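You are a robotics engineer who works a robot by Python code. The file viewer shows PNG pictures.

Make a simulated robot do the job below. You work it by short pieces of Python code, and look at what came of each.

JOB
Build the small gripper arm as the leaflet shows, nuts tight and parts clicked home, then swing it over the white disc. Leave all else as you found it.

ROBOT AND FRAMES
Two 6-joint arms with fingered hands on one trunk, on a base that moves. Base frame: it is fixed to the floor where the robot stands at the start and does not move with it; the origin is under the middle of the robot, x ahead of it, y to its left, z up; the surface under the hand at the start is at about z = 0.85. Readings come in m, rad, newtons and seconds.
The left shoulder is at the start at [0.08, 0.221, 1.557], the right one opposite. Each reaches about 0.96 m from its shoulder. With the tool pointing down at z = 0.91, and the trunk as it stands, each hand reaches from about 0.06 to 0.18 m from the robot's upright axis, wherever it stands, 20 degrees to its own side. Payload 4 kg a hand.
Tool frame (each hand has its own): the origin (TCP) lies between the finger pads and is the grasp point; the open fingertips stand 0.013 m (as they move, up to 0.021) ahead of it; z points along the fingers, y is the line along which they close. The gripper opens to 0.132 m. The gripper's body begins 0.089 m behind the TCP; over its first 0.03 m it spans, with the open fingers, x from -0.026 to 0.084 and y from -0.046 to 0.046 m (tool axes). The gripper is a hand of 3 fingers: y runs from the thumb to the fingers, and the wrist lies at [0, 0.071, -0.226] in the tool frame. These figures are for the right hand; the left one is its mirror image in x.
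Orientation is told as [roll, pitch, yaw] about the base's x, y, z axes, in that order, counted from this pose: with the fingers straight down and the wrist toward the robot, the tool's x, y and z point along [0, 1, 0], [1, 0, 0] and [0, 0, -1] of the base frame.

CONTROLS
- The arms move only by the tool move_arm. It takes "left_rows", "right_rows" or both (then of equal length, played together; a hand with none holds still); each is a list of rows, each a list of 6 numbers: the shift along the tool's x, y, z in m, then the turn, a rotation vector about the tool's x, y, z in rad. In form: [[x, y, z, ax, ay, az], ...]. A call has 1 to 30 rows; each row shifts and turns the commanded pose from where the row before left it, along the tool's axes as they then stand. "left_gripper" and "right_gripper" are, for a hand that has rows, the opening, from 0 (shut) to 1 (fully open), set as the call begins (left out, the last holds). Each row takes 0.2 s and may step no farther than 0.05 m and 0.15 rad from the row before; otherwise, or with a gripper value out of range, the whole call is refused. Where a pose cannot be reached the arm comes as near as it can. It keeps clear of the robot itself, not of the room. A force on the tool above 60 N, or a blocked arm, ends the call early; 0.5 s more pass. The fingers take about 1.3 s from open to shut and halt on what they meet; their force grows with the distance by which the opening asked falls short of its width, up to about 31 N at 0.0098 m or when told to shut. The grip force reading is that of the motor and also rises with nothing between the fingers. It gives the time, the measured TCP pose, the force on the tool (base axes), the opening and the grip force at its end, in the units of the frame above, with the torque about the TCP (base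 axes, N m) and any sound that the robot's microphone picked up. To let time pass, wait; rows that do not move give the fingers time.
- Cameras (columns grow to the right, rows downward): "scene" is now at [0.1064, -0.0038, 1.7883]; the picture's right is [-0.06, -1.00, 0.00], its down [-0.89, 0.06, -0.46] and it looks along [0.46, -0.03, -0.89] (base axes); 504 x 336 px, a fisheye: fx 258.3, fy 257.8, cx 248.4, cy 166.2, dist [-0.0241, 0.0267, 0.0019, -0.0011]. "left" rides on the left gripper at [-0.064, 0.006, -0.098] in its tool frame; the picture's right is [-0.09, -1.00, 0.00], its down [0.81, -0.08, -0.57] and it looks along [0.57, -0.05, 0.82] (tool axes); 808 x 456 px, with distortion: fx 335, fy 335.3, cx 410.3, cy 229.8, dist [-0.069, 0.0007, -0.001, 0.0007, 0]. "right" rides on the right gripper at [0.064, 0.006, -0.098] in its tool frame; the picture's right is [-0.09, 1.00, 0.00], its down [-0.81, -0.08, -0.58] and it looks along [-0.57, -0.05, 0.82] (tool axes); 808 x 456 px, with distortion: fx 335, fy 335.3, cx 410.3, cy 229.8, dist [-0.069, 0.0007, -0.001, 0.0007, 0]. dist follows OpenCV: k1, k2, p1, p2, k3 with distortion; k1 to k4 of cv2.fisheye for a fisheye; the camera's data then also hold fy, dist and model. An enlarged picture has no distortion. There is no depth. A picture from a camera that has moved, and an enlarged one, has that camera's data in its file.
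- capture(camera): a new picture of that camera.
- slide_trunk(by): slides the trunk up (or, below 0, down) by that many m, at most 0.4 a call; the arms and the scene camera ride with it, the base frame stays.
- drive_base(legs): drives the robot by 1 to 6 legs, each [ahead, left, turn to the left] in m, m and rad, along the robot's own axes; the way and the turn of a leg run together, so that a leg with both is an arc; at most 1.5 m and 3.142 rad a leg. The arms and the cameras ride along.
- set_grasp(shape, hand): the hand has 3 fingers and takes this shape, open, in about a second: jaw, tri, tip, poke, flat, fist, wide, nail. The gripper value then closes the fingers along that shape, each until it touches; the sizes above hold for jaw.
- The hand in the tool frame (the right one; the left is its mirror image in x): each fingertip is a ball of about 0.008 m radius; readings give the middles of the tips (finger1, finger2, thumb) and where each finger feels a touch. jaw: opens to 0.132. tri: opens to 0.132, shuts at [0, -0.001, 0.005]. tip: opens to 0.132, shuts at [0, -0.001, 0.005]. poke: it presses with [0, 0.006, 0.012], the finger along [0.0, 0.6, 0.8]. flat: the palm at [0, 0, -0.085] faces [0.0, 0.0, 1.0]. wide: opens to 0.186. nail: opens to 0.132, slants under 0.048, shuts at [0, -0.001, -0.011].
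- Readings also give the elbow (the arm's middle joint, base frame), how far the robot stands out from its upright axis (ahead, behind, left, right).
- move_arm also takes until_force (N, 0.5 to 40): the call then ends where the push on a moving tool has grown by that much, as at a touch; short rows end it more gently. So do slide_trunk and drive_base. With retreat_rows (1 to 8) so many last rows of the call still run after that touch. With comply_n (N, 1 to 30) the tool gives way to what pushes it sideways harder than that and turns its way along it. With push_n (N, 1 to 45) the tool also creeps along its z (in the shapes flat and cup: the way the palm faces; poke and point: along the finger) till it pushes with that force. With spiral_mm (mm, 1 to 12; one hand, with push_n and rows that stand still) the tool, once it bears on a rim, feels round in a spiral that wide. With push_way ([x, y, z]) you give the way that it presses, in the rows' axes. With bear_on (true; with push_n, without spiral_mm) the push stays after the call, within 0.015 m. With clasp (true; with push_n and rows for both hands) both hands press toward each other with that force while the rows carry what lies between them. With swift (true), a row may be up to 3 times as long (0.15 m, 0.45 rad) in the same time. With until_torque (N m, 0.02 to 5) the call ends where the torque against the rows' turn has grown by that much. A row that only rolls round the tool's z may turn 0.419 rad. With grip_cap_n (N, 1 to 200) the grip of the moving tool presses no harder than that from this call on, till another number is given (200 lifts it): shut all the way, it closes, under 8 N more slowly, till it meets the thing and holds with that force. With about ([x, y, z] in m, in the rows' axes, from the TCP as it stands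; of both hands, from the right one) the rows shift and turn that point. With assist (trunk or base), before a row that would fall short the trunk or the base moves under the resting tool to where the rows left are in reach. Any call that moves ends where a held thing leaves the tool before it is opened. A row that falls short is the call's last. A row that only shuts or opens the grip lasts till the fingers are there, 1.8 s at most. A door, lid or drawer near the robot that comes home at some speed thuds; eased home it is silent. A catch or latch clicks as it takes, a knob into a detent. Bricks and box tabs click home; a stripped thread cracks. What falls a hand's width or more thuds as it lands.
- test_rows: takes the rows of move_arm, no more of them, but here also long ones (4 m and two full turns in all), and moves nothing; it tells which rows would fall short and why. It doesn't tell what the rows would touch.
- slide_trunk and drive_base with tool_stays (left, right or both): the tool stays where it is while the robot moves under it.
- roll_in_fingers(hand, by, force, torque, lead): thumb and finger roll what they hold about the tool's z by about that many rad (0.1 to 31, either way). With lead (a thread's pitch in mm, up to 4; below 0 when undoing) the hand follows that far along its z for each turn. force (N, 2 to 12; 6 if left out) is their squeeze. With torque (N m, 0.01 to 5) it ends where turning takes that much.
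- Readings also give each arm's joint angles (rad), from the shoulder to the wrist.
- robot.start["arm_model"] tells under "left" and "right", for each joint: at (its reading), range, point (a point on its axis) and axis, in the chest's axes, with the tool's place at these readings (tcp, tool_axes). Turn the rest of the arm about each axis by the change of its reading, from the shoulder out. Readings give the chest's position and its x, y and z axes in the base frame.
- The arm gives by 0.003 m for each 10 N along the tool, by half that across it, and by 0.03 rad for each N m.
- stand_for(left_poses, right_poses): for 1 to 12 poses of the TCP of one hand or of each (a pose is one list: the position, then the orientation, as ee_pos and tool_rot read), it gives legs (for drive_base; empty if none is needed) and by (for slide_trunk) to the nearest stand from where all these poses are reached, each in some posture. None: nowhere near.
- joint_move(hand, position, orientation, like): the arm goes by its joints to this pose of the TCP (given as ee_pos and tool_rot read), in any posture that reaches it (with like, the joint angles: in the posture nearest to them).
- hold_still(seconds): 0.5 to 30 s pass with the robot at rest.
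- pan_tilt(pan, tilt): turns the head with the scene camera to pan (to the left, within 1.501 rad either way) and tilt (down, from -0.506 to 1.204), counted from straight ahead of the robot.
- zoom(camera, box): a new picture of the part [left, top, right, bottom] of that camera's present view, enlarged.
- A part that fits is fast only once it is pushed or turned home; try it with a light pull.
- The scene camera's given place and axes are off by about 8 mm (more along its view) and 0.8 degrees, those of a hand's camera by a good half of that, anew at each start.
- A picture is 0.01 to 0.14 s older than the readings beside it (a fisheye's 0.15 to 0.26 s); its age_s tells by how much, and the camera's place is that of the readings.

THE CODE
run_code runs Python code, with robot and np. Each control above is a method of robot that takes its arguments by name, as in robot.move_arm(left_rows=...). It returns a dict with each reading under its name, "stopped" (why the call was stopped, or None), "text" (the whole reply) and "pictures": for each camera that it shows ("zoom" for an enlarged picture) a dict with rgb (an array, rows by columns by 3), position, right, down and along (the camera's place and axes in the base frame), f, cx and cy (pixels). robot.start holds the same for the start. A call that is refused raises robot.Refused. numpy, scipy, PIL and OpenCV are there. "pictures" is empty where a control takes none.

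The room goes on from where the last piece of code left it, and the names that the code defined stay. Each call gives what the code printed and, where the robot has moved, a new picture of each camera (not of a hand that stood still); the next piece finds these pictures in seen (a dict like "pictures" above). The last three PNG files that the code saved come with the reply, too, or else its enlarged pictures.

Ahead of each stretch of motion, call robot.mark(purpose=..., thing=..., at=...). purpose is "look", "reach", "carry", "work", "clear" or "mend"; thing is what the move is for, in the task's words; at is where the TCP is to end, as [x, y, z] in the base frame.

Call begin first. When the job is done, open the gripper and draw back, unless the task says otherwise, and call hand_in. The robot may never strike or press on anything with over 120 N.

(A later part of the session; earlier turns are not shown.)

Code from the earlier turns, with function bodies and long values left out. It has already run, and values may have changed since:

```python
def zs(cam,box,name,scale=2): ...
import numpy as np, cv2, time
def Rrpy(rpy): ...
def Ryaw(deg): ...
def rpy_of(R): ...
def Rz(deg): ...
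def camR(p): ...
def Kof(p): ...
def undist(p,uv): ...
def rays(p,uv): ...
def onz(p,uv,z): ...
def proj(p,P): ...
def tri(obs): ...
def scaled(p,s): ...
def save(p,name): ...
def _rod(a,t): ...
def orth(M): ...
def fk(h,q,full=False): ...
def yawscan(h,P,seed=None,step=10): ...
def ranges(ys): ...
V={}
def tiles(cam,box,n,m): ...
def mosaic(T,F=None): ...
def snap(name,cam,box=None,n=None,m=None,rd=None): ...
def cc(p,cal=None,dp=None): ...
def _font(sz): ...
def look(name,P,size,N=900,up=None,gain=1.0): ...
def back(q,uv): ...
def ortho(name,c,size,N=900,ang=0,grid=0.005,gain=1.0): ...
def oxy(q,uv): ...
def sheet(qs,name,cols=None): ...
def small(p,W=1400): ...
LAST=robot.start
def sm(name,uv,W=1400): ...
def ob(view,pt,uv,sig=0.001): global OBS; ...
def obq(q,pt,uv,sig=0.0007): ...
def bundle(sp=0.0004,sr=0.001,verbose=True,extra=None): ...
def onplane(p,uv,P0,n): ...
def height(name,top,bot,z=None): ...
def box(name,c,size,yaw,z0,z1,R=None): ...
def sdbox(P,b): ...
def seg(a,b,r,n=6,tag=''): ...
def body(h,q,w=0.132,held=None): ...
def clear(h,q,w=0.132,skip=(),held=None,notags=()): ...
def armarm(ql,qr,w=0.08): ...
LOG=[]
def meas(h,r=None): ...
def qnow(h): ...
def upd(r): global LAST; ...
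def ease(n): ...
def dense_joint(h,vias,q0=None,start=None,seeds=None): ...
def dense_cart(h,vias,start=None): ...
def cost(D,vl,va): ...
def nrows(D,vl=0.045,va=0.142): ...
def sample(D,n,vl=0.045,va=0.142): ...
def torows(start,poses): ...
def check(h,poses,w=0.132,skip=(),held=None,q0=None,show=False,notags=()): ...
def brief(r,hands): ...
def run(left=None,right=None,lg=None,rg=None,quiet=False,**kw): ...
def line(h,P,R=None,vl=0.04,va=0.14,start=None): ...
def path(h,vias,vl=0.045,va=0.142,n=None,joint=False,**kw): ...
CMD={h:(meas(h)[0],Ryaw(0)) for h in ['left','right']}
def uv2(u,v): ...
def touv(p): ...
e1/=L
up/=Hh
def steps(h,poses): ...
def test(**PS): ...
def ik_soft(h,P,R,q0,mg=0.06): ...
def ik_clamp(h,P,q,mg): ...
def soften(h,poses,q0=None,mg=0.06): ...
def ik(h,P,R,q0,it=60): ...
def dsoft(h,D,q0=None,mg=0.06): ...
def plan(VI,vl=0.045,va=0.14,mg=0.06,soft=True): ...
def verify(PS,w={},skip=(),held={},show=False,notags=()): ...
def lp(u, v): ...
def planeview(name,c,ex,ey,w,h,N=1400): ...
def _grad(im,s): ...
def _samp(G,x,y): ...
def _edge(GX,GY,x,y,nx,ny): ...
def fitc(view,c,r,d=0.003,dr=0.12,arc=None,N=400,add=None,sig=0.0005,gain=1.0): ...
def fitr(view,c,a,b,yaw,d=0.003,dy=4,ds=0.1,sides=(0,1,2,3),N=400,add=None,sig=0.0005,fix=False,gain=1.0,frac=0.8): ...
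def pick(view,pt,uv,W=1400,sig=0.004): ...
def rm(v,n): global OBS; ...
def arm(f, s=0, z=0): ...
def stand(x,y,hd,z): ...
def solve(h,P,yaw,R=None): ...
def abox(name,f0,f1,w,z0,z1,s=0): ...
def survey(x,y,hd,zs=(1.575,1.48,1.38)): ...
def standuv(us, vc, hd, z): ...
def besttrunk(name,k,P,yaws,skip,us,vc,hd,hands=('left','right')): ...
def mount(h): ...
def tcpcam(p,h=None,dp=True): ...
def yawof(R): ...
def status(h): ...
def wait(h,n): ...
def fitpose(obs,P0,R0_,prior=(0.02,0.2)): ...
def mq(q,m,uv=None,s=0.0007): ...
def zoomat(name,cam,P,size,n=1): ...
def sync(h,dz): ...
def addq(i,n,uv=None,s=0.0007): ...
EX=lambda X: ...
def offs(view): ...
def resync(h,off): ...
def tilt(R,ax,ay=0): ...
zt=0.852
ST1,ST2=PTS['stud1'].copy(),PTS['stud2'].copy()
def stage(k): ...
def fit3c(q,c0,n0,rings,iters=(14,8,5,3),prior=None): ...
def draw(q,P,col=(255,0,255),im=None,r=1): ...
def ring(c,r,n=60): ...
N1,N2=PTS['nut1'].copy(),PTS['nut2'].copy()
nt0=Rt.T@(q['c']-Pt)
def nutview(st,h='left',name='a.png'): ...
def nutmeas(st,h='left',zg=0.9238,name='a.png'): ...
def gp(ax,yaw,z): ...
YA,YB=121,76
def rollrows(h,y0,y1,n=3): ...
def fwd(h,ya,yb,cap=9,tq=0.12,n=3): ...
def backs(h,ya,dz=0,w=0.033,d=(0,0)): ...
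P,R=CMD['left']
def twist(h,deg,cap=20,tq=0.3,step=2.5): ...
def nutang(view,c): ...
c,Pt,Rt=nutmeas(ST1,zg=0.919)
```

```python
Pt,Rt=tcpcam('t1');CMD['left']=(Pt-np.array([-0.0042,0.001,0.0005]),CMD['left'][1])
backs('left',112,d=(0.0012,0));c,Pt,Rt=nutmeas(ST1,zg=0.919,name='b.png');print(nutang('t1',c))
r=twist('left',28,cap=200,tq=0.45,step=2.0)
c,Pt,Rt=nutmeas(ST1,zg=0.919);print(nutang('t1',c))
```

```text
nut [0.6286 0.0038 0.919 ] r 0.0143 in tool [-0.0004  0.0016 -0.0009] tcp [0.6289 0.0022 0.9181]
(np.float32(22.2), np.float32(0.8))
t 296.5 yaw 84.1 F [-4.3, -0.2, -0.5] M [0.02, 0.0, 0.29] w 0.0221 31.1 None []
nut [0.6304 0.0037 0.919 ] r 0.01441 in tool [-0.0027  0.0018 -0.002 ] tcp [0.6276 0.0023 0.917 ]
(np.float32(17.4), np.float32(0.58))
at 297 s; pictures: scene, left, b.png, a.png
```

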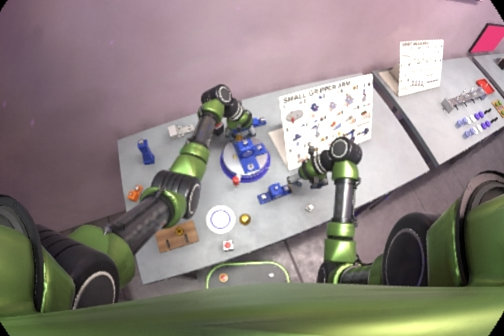

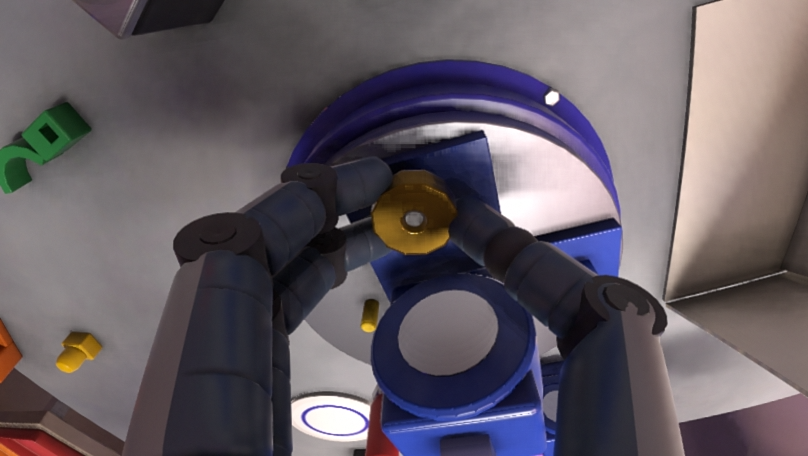

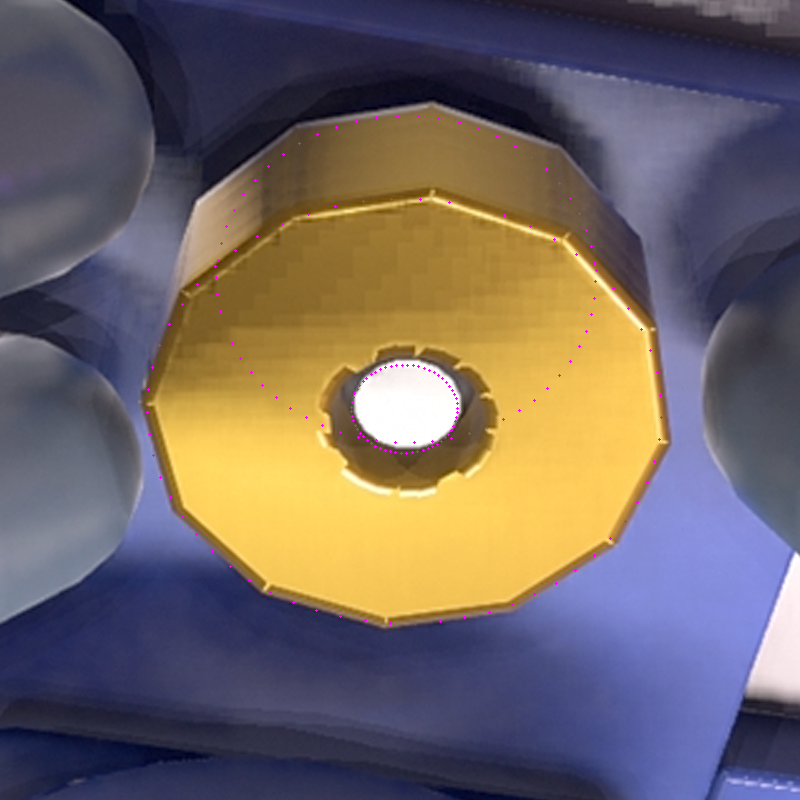

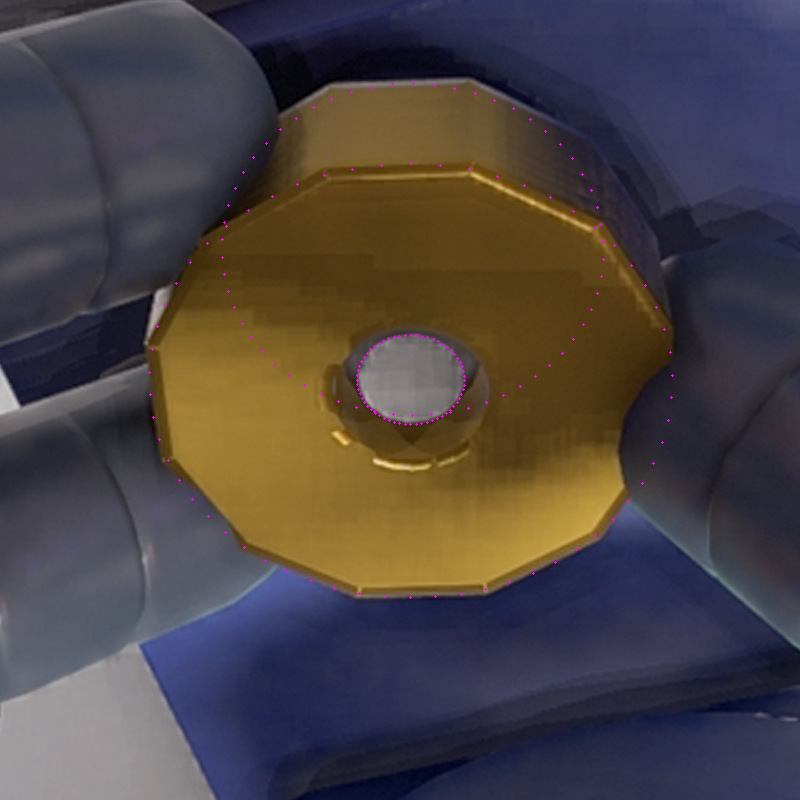

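```python
import glob, inspect
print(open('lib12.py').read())
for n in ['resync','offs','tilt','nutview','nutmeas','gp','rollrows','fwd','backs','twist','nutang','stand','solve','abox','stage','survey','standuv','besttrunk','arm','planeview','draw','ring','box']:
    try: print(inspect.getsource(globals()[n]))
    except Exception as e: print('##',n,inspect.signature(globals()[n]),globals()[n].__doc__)
p=robot.capture(camera='scene')['pictures']['scene'];save(scaled(p,2.5),'a.png')
p=robot.capture(camera='left')['pictures']['left'];save(scaled(p,1.6),'b.png')
print(LAST['text'])
```

```text
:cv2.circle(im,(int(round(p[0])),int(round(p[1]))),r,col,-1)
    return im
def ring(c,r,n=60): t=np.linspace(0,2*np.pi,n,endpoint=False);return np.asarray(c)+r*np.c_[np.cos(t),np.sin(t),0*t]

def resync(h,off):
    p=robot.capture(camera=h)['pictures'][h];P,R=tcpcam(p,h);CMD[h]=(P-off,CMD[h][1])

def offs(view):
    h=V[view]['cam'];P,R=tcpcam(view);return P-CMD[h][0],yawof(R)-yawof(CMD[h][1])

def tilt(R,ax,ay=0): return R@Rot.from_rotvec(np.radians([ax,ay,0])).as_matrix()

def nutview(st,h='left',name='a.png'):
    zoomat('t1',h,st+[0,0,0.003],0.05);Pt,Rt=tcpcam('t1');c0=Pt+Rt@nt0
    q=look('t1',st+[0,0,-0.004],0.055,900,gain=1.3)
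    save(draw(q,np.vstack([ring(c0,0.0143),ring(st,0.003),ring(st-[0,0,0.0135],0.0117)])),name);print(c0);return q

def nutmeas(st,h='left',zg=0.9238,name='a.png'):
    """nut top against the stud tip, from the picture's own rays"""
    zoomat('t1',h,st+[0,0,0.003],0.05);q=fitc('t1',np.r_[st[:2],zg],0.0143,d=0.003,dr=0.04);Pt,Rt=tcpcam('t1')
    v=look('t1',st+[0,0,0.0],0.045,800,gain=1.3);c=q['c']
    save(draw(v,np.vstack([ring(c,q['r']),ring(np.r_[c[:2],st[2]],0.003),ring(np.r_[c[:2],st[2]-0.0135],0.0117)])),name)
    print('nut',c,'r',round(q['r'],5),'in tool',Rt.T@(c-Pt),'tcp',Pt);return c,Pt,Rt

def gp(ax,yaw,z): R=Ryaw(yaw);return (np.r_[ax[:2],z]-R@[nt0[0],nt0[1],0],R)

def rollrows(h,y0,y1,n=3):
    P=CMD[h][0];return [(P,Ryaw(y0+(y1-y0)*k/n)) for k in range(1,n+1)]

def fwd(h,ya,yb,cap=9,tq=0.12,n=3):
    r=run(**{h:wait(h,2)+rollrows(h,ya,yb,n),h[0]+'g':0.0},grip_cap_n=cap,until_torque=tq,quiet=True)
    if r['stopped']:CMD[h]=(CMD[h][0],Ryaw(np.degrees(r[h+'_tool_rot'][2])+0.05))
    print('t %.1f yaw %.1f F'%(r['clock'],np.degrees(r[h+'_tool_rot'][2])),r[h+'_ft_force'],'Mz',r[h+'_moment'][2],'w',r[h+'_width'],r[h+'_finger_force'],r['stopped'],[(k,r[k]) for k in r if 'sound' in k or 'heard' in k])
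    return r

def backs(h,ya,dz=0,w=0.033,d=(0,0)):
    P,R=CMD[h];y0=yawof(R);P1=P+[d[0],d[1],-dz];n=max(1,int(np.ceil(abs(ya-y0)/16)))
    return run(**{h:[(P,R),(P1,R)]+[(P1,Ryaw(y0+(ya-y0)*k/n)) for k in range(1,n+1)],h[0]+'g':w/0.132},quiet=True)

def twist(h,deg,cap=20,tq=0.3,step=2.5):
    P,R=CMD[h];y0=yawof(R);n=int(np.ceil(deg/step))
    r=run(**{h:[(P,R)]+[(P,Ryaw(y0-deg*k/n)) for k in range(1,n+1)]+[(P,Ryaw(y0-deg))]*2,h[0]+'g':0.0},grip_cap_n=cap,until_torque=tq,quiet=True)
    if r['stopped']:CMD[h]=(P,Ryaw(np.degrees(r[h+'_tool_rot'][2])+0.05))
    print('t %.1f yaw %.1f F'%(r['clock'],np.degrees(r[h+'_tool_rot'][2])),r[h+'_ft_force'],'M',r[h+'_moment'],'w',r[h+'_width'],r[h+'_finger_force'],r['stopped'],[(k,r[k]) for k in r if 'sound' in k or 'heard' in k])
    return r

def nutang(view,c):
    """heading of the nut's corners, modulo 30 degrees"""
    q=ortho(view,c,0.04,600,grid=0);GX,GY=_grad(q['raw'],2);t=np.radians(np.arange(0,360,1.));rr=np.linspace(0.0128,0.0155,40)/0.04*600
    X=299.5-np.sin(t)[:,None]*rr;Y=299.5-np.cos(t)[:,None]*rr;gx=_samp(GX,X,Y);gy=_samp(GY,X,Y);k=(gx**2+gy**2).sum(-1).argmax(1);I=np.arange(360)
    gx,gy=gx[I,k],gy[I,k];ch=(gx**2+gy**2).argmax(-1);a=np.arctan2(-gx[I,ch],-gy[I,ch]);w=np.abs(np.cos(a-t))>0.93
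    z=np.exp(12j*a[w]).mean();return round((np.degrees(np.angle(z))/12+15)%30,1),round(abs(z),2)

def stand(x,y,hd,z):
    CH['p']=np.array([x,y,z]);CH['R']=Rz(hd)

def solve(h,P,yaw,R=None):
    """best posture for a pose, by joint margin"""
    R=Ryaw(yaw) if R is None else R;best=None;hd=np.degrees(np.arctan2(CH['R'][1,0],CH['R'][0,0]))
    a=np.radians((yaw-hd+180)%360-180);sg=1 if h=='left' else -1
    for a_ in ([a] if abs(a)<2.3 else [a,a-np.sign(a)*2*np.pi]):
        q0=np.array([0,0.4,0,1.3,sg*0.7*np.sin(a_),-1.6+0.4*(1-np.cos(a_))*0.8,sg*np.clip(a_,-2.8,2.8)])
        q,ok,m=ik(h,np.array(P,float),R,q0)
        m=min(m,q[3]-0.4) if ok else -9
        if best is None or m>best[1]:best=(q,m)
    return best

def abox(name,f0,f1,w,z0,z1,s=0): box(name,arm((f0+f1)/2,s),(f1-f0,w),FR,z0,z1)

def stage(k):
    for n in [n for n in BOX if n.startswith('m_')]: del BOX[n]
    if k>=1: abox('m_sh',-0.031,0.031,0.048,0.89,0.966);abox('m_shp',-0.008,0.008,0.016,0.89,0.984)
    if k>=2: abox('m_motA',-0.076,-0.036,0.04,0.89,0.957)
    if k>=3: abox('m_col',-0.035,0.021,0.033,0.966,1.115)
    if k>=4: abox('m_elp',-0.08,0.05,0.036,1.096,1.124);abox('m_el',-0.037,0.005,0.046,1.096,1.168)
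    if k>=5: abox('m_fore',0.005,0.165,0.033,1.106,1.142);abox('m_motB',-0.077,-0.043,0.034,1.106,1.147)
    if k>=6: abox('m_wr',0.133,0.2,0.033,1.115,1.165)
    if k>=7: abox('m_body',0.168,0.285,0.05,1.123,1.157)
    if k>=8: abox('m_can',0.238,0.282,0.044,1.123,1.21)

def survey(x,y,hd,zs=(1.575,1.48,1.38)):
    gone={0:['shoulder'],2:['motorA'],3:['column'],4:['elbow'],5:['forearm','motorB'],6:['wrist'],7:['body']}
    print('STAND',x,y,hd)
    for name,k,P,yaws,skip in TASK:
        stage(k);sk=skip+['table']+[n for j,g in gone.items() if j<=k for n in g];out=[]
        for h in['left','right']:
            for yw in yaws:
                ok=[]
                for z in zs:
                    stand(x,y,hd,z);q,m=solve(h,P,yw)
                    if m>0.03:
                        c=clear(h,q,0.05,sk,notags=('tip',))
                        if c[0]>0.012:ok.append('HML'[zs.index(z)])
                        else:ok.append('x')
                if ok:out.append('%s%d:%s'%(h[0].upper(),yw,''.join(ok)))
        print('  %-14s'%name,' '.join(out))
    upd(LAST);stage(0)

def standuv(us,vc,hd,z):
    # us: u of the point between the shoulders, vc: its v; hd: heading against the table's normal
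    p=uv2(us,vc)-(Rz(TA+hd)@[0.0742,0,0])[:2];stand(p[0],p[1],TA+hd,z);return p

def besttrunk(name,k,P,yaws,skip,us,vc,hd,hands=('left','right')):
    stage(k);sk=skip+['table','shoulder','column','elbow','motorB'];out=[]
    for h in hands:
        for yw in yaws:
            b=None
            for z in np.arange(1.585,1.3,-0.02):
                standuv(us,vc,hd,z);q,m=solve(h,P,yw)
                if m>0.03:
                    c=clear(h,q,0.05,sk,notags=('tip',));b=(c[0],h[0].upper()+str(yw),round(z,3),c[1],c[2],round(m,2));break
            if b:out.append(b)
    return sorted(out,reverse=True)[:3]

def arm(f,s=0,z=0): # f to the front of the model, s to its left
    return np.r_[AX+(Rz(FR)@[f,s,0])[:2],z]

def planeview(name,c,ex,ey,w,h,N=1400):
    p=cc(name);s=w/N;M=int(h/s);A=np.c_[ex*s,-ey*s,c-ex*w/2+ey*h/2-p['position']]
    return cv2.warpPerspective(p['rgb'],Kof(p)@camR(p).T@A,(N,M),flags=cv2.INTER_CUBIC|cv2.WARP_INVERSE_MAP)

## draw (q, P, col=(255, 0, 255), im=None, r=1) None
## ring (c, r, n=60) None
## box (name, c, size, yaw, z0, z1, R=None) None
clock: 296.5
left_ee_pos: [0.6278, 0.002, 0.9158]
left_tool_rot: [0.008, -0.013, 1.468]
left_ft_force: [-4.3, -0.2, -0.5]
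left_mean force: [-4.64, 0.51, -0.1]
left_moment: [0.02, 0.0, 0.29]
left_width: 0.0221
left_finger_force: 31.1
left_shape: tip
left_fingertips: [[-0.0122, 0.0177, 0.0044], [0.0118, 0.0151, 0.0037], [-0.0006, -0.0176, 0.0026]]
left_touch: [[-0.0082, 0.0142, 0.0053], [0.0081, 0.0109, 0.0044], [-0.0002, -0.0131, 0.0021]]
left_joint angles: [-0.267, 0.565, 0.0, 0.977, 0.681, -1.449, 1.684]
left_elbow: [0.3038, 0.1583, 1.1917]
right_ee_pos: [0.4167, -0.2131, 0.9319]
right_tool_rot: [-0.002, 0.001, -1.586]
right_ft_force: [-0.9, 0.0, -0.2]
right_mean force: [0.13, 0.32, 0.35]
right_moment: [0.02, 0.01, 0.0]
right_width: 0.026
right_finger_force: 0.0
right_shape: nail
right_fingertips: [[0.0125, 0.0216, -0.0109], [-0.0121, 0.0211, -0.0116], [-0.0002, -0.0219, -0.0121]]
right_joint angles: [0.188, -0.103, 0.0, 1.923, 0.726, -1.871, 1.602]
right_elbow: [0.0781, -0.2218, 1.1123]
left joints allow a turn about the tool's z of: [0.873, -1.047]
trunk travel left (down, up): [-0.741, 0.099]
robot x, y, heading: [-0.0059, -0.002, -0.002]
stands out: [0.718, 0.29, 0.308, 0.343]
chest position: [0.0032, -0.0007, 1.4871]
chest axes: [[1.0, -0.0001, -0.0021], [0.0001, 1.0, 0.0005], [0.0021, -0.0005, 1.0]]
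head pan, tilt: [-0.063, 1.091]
at 297 s; pictures: a.png, b.png
```

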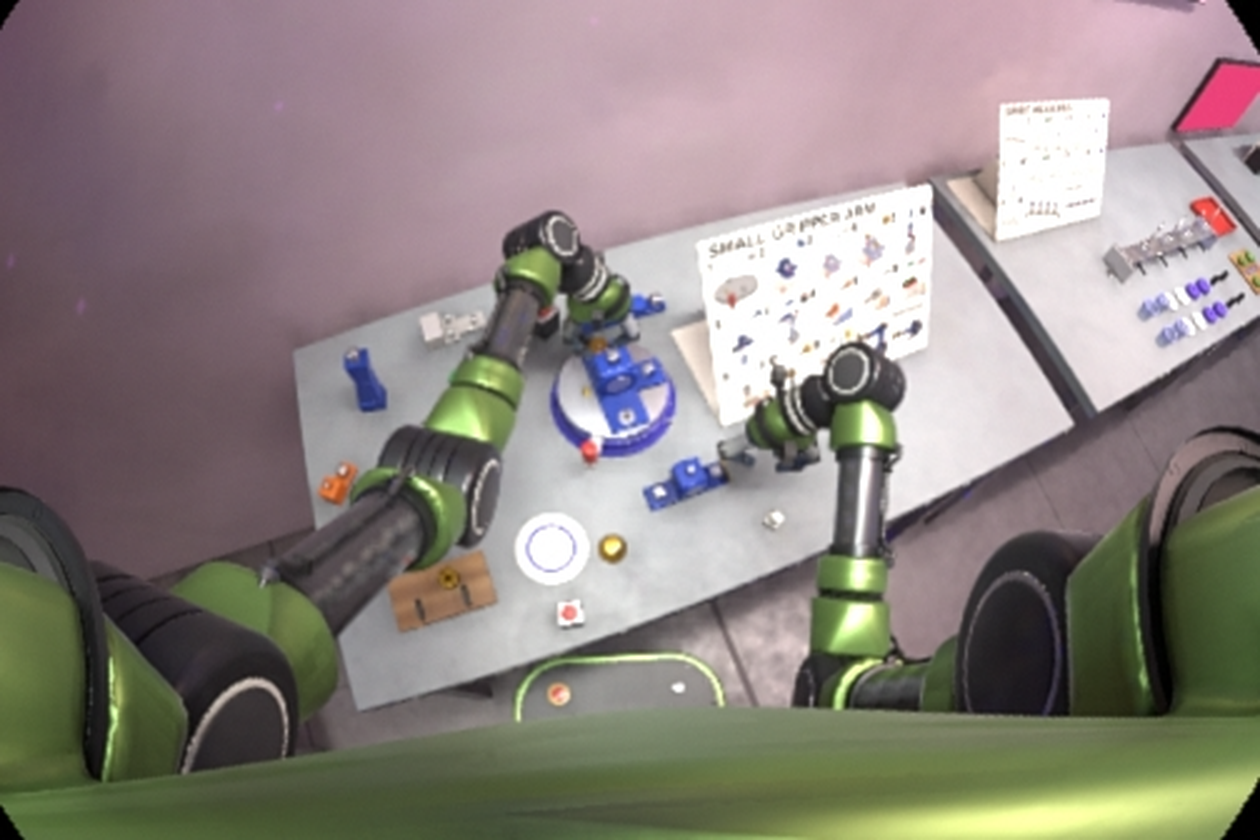

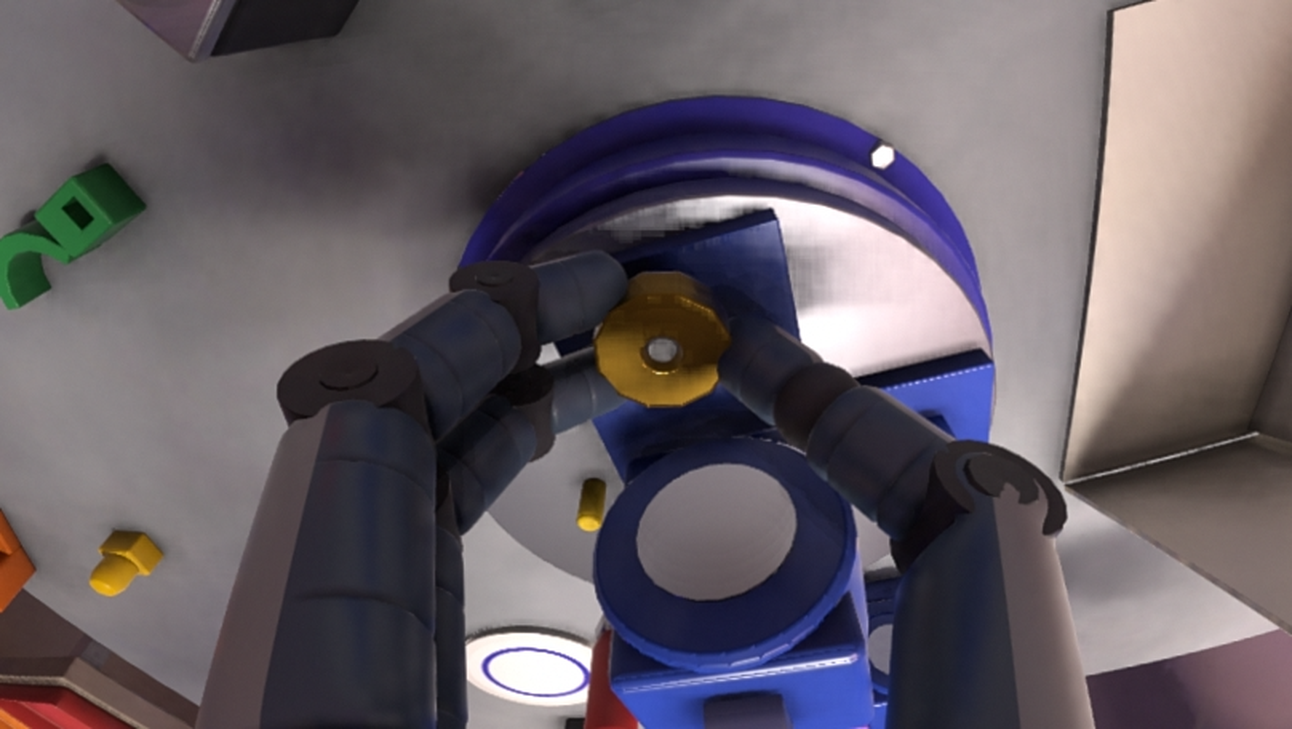

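```python
print({k:(v['cam'],v['rgb'].shape[:2],np.round(v['position'],3).tolist()) for k,v in V.items()})
print(sorted(glob.glob('*.png')))
for i,(c,r,p) in enumerate(LOG):
    print(i,r['clock'],'L',np.round(c['left'][0],4),np.degrees(rpy_of(c['left'][1])).round(1),r['left_width'],r['left_finger_force'],r['left_ft_force'],(r['stopped'] or '')[:30]) if i>=len(LOG)-75 and i<len(LOG)-40 else None
print(len(LOG))
```

```text
{'s0': ('scene', (1662, 2095), [0.106, -0.004, 1.788]), 'l0': ('left', (2152, 3772), [0.65, 0.163, 1.083]), 'r0': ('right', (2152, 3772), [0.591, -0.027, 1.038]), 's1': ('scene', (1566, 2258), [0.102, -0.005, 1.789]), 'r1': ('right', (2152, 3772), [0.492, -0.405, 1.108]), 'l1': ('left', (2152, 3772), [0.39, 0.211, 1.06]), 'r2': ('right', (2152, 3772), [0.485, -0.424, 1.015]), 'r3': ('right', (2152, 3772), [0.63, 0.001, 1.098]), 's2': ('scene', (842, 879), [0.104, -0.004, 1.788]), 't1': ('left', (455, 808), [0.692, 0.0, 1.015]), 't2': ('scene', (504, 504), [0.103, -0.003, 1.788]), 'r4': ('right', (1664, 1654), [0.633, -0.003, 1.065]), 'r5': ('right', (1615, 2524), [0.504, -0.2, 1.138]), 's3': ('scene', (1050, 1272), [0.102, -0.005, 1.789]), 'l2': ('left', (1417, 2165), [0.364, 0.162, 0.983]), 'l3': ('left', (1218, 1633), [0.685, 0.03, 1.026]), 'r6': ('right', (1314, 1633), [0.272, 0.246, 0.977]), 'r7': ('right', (454, 808), [0.581, -0.039, 1.021]), 'l4': ('left', (905, 1379), [0.334, 0.315, 0.992]), 'l5': ('left', (455, 808), [0.689, 0.026, 1.037])}
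['a.png', 'b.png', 'c.png', 'z1.png', 'z2.png', 'z3.png']
(u, v)
31 70.3 L [0.35  0.385 0.955] [  0.   0. 122.] 0.0243 0.0 [-0.2, 0.4, 0.4] 
32 75.1 L [0.2775 0.2903 0.8934] [  0.   0. 107.] 0.0411 0.0 [0.0, 0.5, -0.1] 
33 76.2 L [0.277  0.2903 0.8721] [  0.   0. 107.] 0.034 0.0 [0.6, 0.2, -0.1] 
34 77.5 L [0.277  0.2903 0.8721] [  0.   0. 107.] 0.0232 7.3 [0.4, -0.4, 0.2] 
35 81.2 L [0.6335 0.0013 0.94  ] [  0.   0. 107.] 0.0228 7.6 [0.2, 0.8, -1.1] 
36 83.6 L [0.6327 0.0016 0.927 ] [  0.   0. 107.] 0.0237 6.9 [-0.4, 0.2, -0.8] 
37 85.5 L [0.6327 0.0016 0.92  ] [  0.   0. 107.] 0.0225 10.5 [-1.6, 1.7, 0.3] stopped in row 7 (left hand): 
38 148.5 L [0.6341 0.0022 0.9234] [  0.   0. 121.] 0.0327 0.1 [0.3, -0.6, 0.2] 
39 149.7 L [0.6341 0.0022 0.9234] [  0.   0. 121.] 0.0221 9.2 [-0.4, 0.4, -0.1] 
40 150.9 L [0.6341 0.0022 0.9234] [ 0.  0. 76.] 0.0217 8.4 [-1.4, -1.6, 1.2] 
41 152.0 L [0.6341 0.0022 0.9234] [ 0.  0. 76.] 0.0323 0.1 [-0.5, 1.0, -0.3] 
42 153.3 L [0.6341 0.0022 0.9234] [  0.   0. 121.] 0.0319 0.1 [0.4, -0.4, -0.3] 
43 154.5 L [0.6341 0.0022 0.9234] [  0.   0. 121.] 0.023 6.2 [-0.1, -0.1, -0.1] 
44 155.7 L [0.6341 0.0022 0.9234] [ 0.  0. 76.] 0.0219 8.8 [-3.7, -1.2, -0.5] 
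45 157.0 L [0.6341 0.0022 0.9234] [ 0.  0. 76.] 0.0323 0.1 [-0.4, -0.8, 0.2] 
46 158.2 L [0.6341 0.0022 0.9234] [  0.   0. 121.] 0.033 0.1 [0.1, 0.6, -0.4] 
47 160.3 L [0.6341 0.0022 0.9234] [ 0.  0. 76.] 0.0214 8.8 [-2.6, -1.6, -0.3] 
48 162.5 L [0.6341 0.0022 0.9219] [  0.   0. 121.] 0.0323 0.0 [-0.4, 0.2, -0.2] 
49 164.6 L [0.6341 0.0022 0.9219] [ 0.  0. 76.] 0.0205 9.0 [-2.2, -0.2, -0.1] 
50 167.0 L [0.6341 0.0022 0.9217] [  0.   0. 121.] 0.0327 0.0 [0.2, -0.2, 1.2] 
51 169.3 L [0.6341 0.0022 0.9217] [ 0.  0. 76.] 0.022 9.3 [-2.6, -1.0, -0.2] 
52 171.5 L [0.6341 0.0022 0.9216] [  0.   0. 121.] 0.0334 0.1 [0.4, 0.7, -0.9] 
53 173.6 L [0.6341 0.0022 0.9216] [ 0.  0. 76.] 0.0213 9.3 [-3.2, -0.9, -0.1] 
54 176.0 L [0.6341 0.0022 0.9214] [  0.   0. 121.] 0.032 0.1 [0.5, 0.2, 0.1] 
55 178.1 L [0.6341 0.0022 0.9214] [ 0.  0. 76.] 0.0193 9.1 [-2.8, -0.5, -0.6] 
56 180.5 L [0.6341 0.0022 0.9212] [  0.   0. 121.] 0.032 0.1 [-0.2, 0.7, 0.2] 
57 182.8 L [0.6341 0.0022 0.9212] [ 0.  0. 76.] 0.0203 9.4 [-2.9, -0.2, 0.4] 
58 185.0 L [0.6341 0.0022 0.921 ] [  0.   0. 121.] 0.0321 0.1 [0.2, -0.2, -0.1] 
59 187.2 L [0.6341 0.0022 0.921 ] [ 0.  0. 76.] 0.0209 8.3 [-1.2, -1.3, 1.0] 
60 189.4 L [0.6341 0.0022 0.9209] [  0.   0. 121.] 0.0329 0.0 [-1.0, 0.4, 0.5] 
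61 191.7 L [0.6341 0.0022 0.9209] [ 0.  0. 76.] 0.0217 9.2 [-3.5, -0.5, 0.2] 
62 194.8 L [0.6341 0.0022 0.9207] [  0.   0. 121.] 0.0329 0.1 [-0.7, 0.1, -0.1] 
63 197.3 L [0.6341 0.0022 0.9207] [ 0.  0. 76.] 0.0217 9.1 [-3.5, -0.5, -0.6] 
64 200.4 L [0.6341 0.0022 0.9205] [  0.   0. 121.] 0.0323 0.1 [0.3, 1.1, -0.9] 
65 202.7 L [0.6341 0.0022 0.9205] [ 0.  0. 76.] 0.0207 9.2 [-4.4, 0.4, 0.8] 
106
at 297 s; pictures: none, as the robot has not moved
```

```python
for i,(c,r,p) in enumerate(LOG):
    if i>=88: print(i,r['clock'],'L',np.round(c['left'][0],4),np.degrees(rpy_of(c['left'][1])).round(1),r['left_width'],r['left_finger_force'],r['left_ft_force'],r['left_moment'],(r['stopped'] or '')[:30])
print(e1,up,zt)
save(small(V['r1'],1600),'a.png');save(small(V['r5'],1400),'b.png');save(small(V['s0'],1600),'c.png')
```

```text
88 253.5 L [0.6332 0.0026 0.9189] [ 0.  0. 76.] 0.0211 9.1 [-1.4, -1.9, 0.5] [-0.01, 0.01, 0.04] 
89 256.0 L [0.6332 0.0026 0.9187] [  0.   0. 121.] 0.031 0.0 [0.1, -0.1, 0.0] [0.02, 0.02, 0.01] 
90 258.2 L [0.6332 0.0026 0.9187] [ 0.  0. 76.] 0.0203 8.8 [-3.1, -2.5, -0.5] [-0.02, 0.0, 0.02] 
91 260.7 L [0.6332 0.0026 0.9186] [  0.   0. 121.] 0.0336 0.1 [-0.3, 0.1, -0.4] [0.02, -0.02, 0.0] 
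92 263.1 L [0.6332 0.0026 0.9186] [ 0.  0. 76.] 0.0233 9.1 [-1.7, -0.1, -0.2] [0.01, -0.04, 0.02] 
93 265.4 L [0.6332 0.0026 0.9184] [  0.   0. 121.] 0.0329 0.0 [0.8, 0.1, 0.3] [-0.03, -0.03, -0.01] 
94 268.0 L [0.6332 0.0026 0.9184] [ 0.  0. 76.] 0.0231 8.5 [-1.8, 1.3, -0.4] [0.05, 0.03, 0.05] 
95 270.4 L [0.6332 0.0026 0.9182] [  0.   0. 121.] 0.0331 0.1 [0.8, -0.5, 0.6] [-0.03, -0.01, -0.02] 
96 272.9 L [0.6332 0.0026 0.9182] [ 0.  0. 76.] 0.0232 9.2 [-1.5, 0.9, 0.6] [0.04, 0.02, 0.04] 
97 275.1 L [0.6332 0.0026 0.9181] [  0.   0. 121.] 0.0338 0.0 [-0.7, -0.1, -0.3] [-0.02, -0.01, 0.0] 
98 277.6 L [0.6332 0.0026 0.9181] [ 0.  0. 76.] 0.0229 8.6 [-3.2, 1.2, 0.4] [0.06, 0.06, 0.04] 
99 280.0 L [0.6332 0.0026 0.9179] [  0.   0. 121.] 0.0331 0.3 [0.0, -0.4, -0.5] [-0.03, -0.01, 0.0] 
100 282.2 L [0.6332 0.0026 0.9179] [ 0.  0. 76.] 0.0217 8.6 [-1.9, 0.4, -0.4] [0.02, 0.01, 0.09] 
101 284.8 L [0.6332 0.0026 0.9178] [  0.   0. 121.] 0.033 0.1 [-0.1, 0.6, 1.2] [0.02, -0.01, 0.0] 
102 286.9 L [0.6332 0.0026 0.9178] [ 0.  0. 76.] 0.0223 9.0 [-0.4, -1.3, 0.1] [0.02, 0.04, -0.01] stopped in row 5 (left hand): 
103 288.8 L [0.6332 0.0026 0.9178] [ 0.   0.  76.5] 0.0217 20.6 [-0.5, -1.5, 0.7] [0.03, 0.06, 0.19] stopped in row 6 (left hand): 
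104 291.7 L [0.633  0.001  0.9177] [  0.   0. 112.] 0.0336 0.1 [-0.4, 0.5, -0.1] [-0.02, 0.01, 0.01] 
105 296.5 L [0.633  0.001  0.9177] [ 0.  0. 84.] 0.0221 31.1 [-4.3, -0.2, -0.5] [0.02, 0.0, 0.29] 
[ 0.314  -0.9494  0.    ] [0.4808 0.159  0.8623] 0.852
at 297 s; pictures: a.png, b.png, c.png
```

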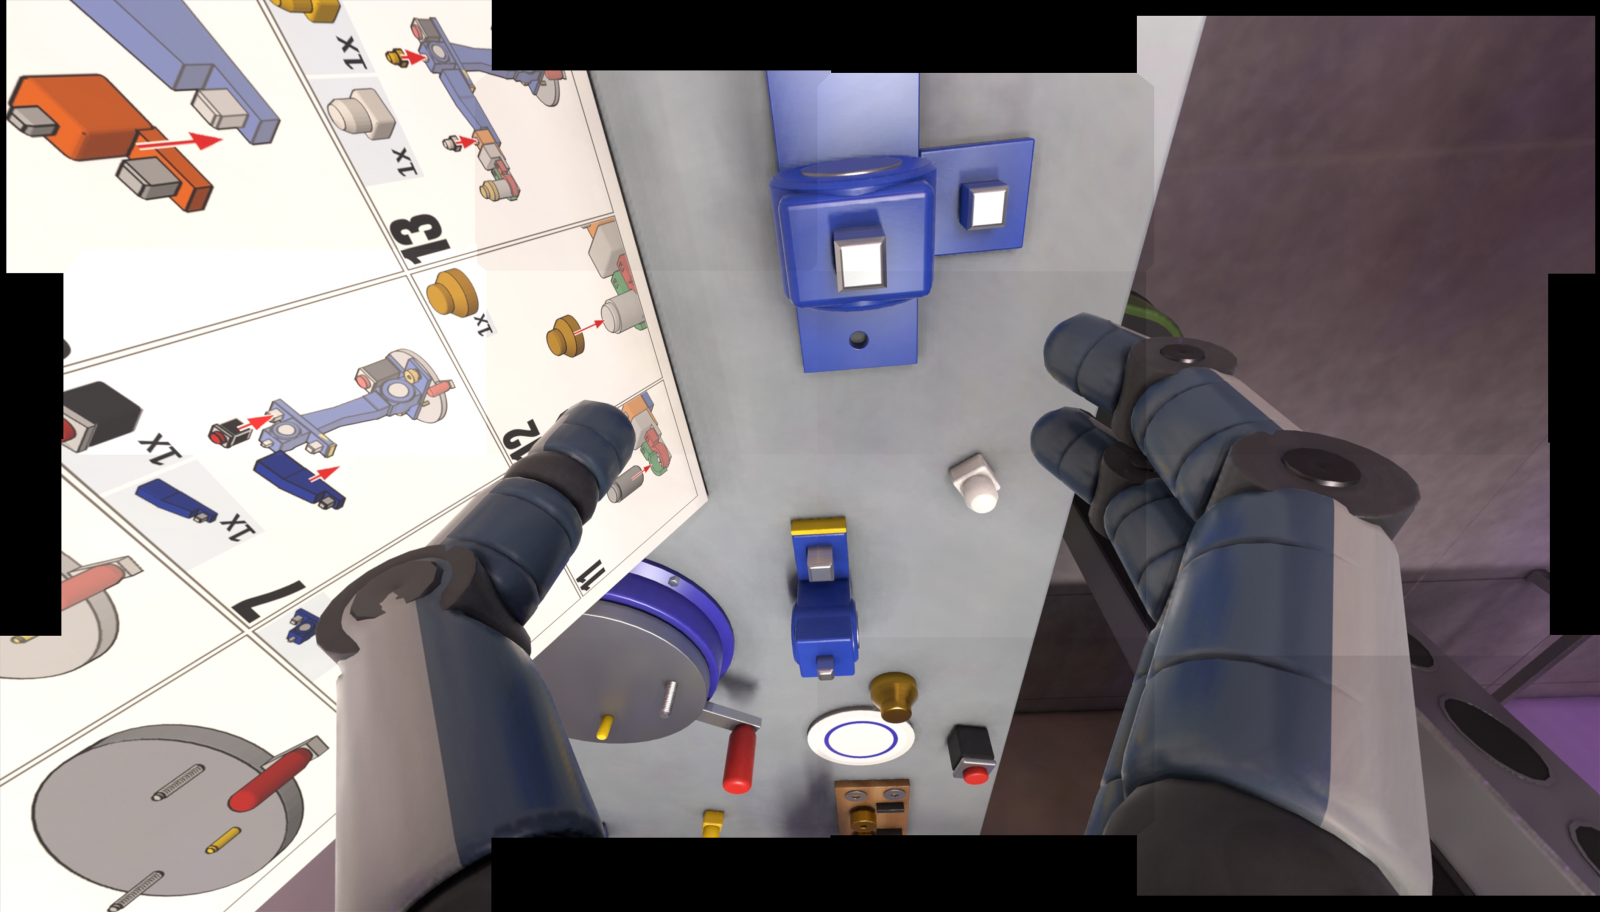

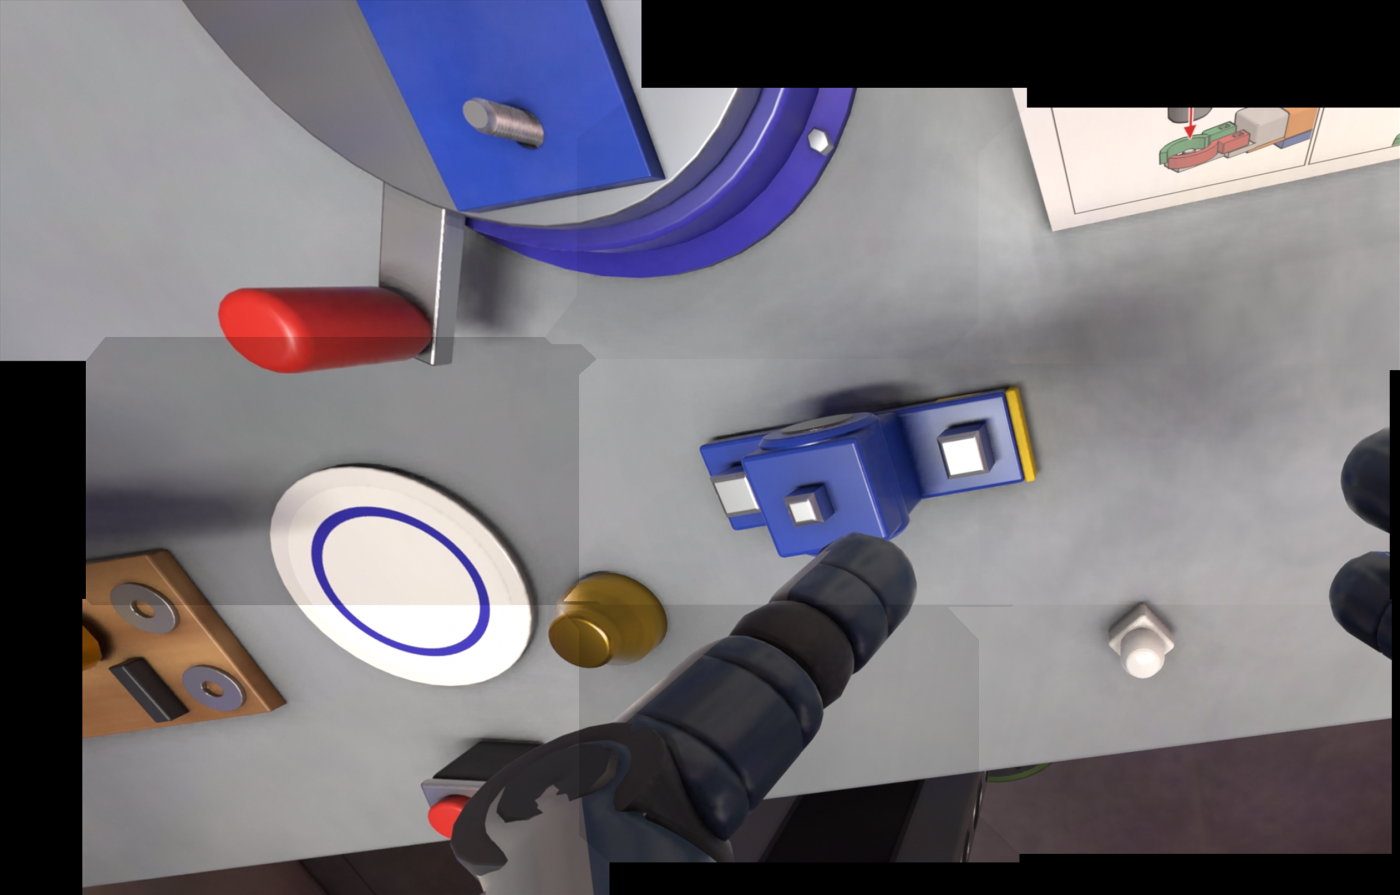

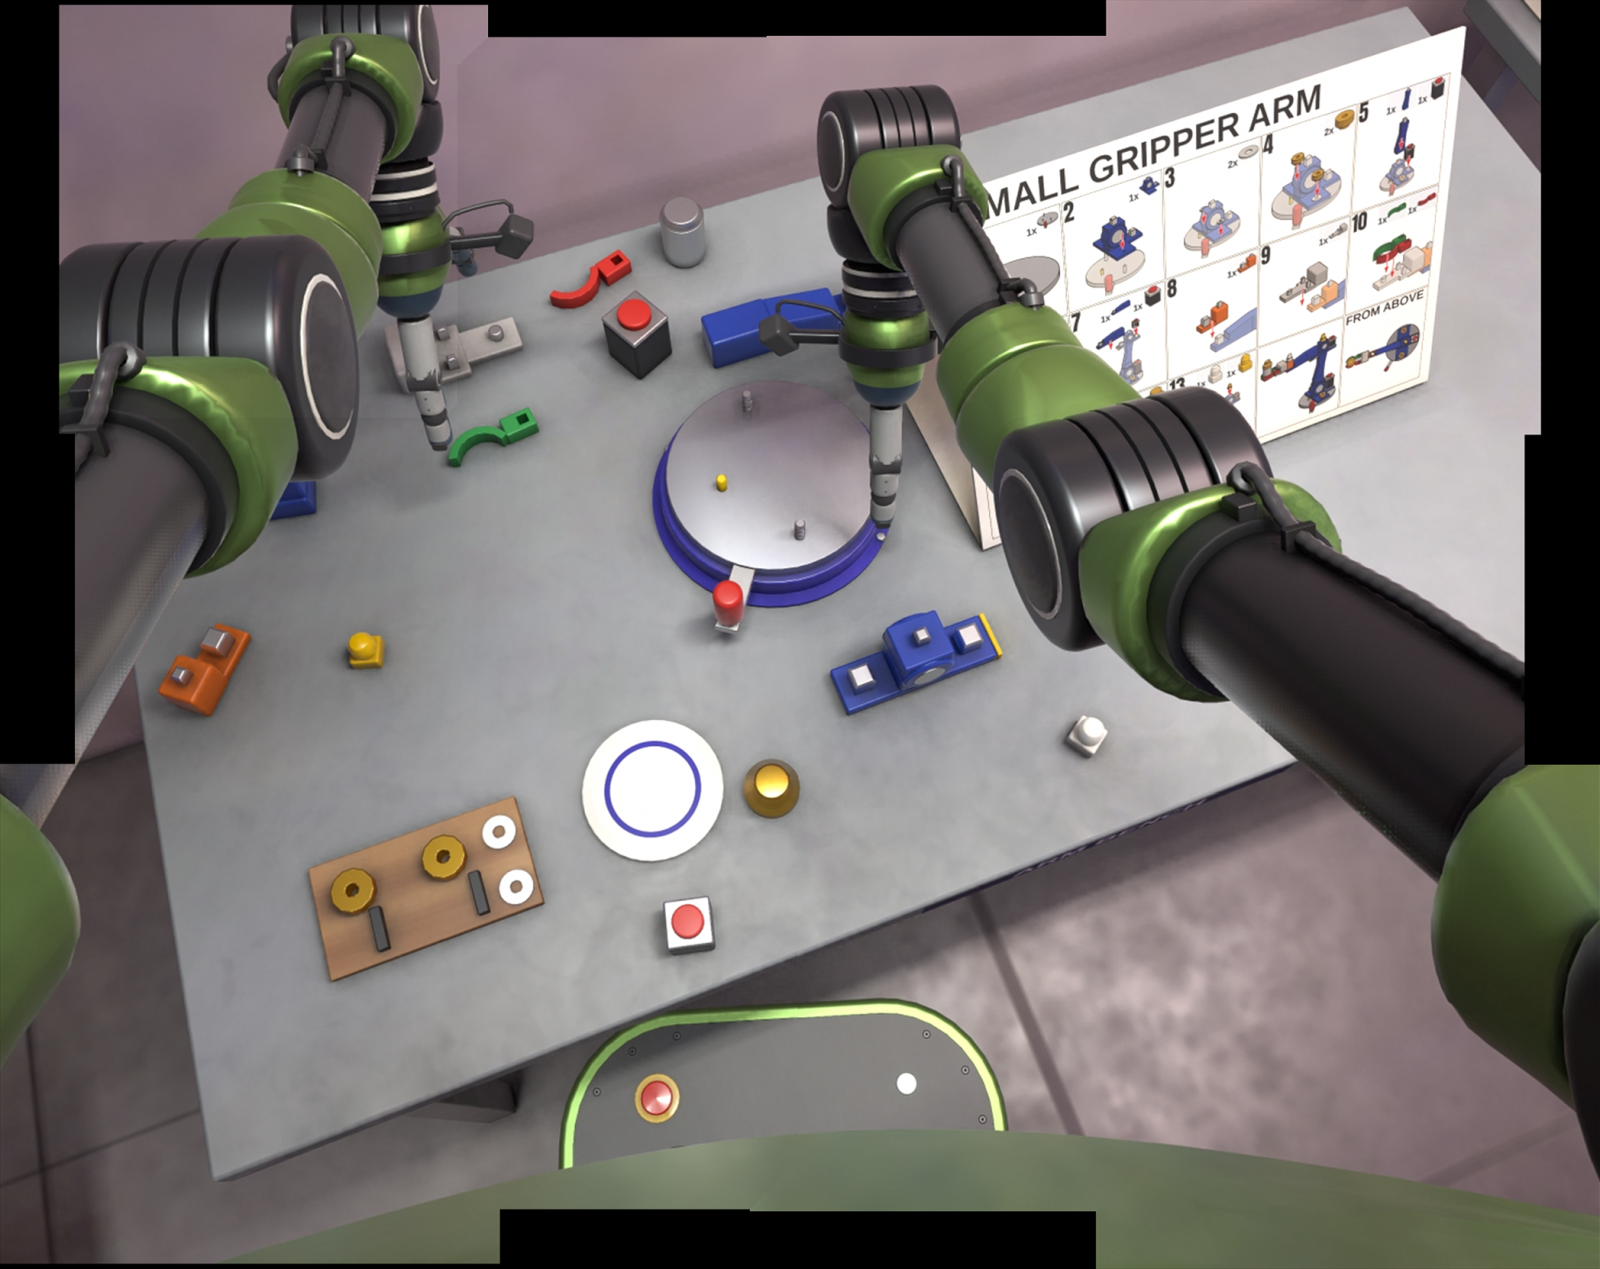

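```python
print(N1,N2,nt0,CMD)
OL=np.array([-0.0045,0.001,0.001]);OR=np.array([-0.002,0.001,0.001])
P0=CMD['left'][0]
Ph,Rh=gp(N2,107,0.894);Ph=Ph-OL*[1,1,0]
PS=plan({'left':[(P0+[0.001,0,0.035],Ryaw(92)),(P0+[-0.005,0.025,0.085],Ryaw(103)),(np.array([0.52,0.11,1.03]),Ryaw(107)),(np.array([0.36,0.2,0.97]),Ryaw(107)),(Ph+[0.004,-0.002,0.02],Rh),(Ph,Rh)]})
PS['left']=wait('left',2)+PS['left']
verify(PS,w={'left':0.036},skip=('studs','nut2','table'),show=True)
print(N1-LOG[33][0]['left'][0],Ph)
```

```text
[0.2729 0.2921 0.873 ] [0.2922 0.2307 0.873 ] [-0.0008  0.0018  0.0005] {'left': (array([0.633 , 0.001 , 0.9177]), array([[-0.9945,  0.1045,  0.    ],
       [ 0.1045,  0.9945,  0.    ],
       [ 0.    ,  0.    , -1.    ]])), 'right': (array([ 0.42 , -0.215,  0.93 ]), array([[ 0.9998, -0.0175,  0.    ],
       [-0.0175, -0.9998,  0.    ],
       [ 0.    ,  0.    , -1.    ]]))}
0 [0.633  0.001  0.9177] [ 0.  0. 84.] [-0.26  0.6   0.92  0.7  -1.43  1.65] True 0.57 (0.0117, 'turntable', 'tip')
1 [0.633  0.001  0.9177] [ 0.  0. 84.] [-0.26  0.6   0.92  0.7  -1.43  1.65] True 0.57 (0.0117, 'turntable', 'tip')
2 [0.6335 0.001  0.9245] [ 0.  0. 86.] [-0.26  0.59  0.96  0.69 -1.44  1.69] True 0.57 (0.0135, 'm_sh', 'finger')
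3 [0.634  0.001  0.9453] [ 0.  0. 90.] [-0.26  0.56  1.06  0.68 -1.44  1.81] True 0.56 (0.0202, 'm_sh', 'tip')
4 [0.6325 0.0085 0.9784] [ 0.  0. 98.] [-0.25  0.52  1.22  0.64 -1.46  1.98] True 0.54 (0.0255, 'm_sh', 'tip')
5 [0.6223 0.0355 1.0088] [  0.   0. 104.] [-0.22  0.46  1.4   0.62 -1.52  2.11] True 0.48 (0.0449, 'm_sh', 'tip')
6 [0.5902 0.0632 1.021 ] [  0.   0. 106.] [-0.18  0.37  1.59  0.62 -1.6   2.16] True 0.4 (0.0455, 'm_sh', 'tip')
7 [0.554  0.0879 1.0276] [  0.   0. 107.] [-0.14  0.27  1.76  0.63 -1.67  2.18] True 0.34 (0.0643, 'm_sh', 'tip')
8 [0.5169 0.112  1.0299] [  0.   0. 107.] [-0.1   0.17  1.9   0.65 -1.72  2.18] True 0.28 (0.0906, 'm_sh', 'tip')
9 [0.4798 0.1354 1.0245] [  0.   0. 107.] [-0.04  0.07  2.01  0.67 -1.76  2.15] True 0.25 (0.1033, 'handle', 'tip')
10 [0.443  0.1568 1.0124] [  0.   0. 107.] [ 0.01 -0.04  2.09  0.68 -1.77  2.09] True 0.24 (0.1099, 'handle', 'tip')
11 [0.4068 0.1765 0.9959] [  0.   0. 107.] [ 0.08 -0.15  2.15  0.7  -1.77  2.02] True 0.24 (0.1238, 'handle', 'tip')
12 [0.3713 0.1946 0.9766] [  0.   0. 107.] [ 0.15 -0.25  2.19  0.71 -1.76  1.92] True 0.25 (0.1187, 'bar2', 'tip')
13 [0.3363 0.2105 0.9546] [  0.   0. 107.] [ 0.24 -0.35  2.2   0.71 -1.75  1.79] True 0.26 (0.0852, 'bar2', 'tip')
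14 [0.3073 0.2227 0.9269] [  0.   0. 107.] [ 0.33 -0.43  2.18  0.71 -1.72  1.66] True 0.29 (0.0561, 'bar2', 'tip')
15 [0.2978 0.227  0.9027] [  0.   0. 107.] [ 0.36 -0.46  2.12  0.7  -1.68  1.58] True 0.32 (0.0314, 'bar2', 'tip')
16 [0.2965 0.2277 0.894 ] [  0.   0. 107.] [ 0.36 -0.46  2.1   0.7  -1.67  1.56] True 0.34 (0.0236, 'bar2', 'tip')
left 17 rows; joint margin 0.24, largest joint step 0.19 bad [] clearance (0.0117, 'turntable', 'tip', 0) end q [ 0.36 -0.46  2.1   0.7  -1.67  1.56]
arm to arm 0.1961 [(np.float64(0.0443), np.float64(0.131))]
left hand would fall short: row 15, 16, 17 (row 15: the arm would meet the robot's body; short by 0.022 m and 0.0 rad; no clear posture reaches the last pose from here; it does with the base 0.071 m ahead and 0.071 to the left; it does with the tool turned by [-0.227, 0.122, 0.0] rad about the base axes; with assist the robot looks for a place from which the rows are in reach)
[-0.0042  0.0018  0.0009] [0.2965 0.2277 0.894 ]
at 297 s; pictures: scene
```

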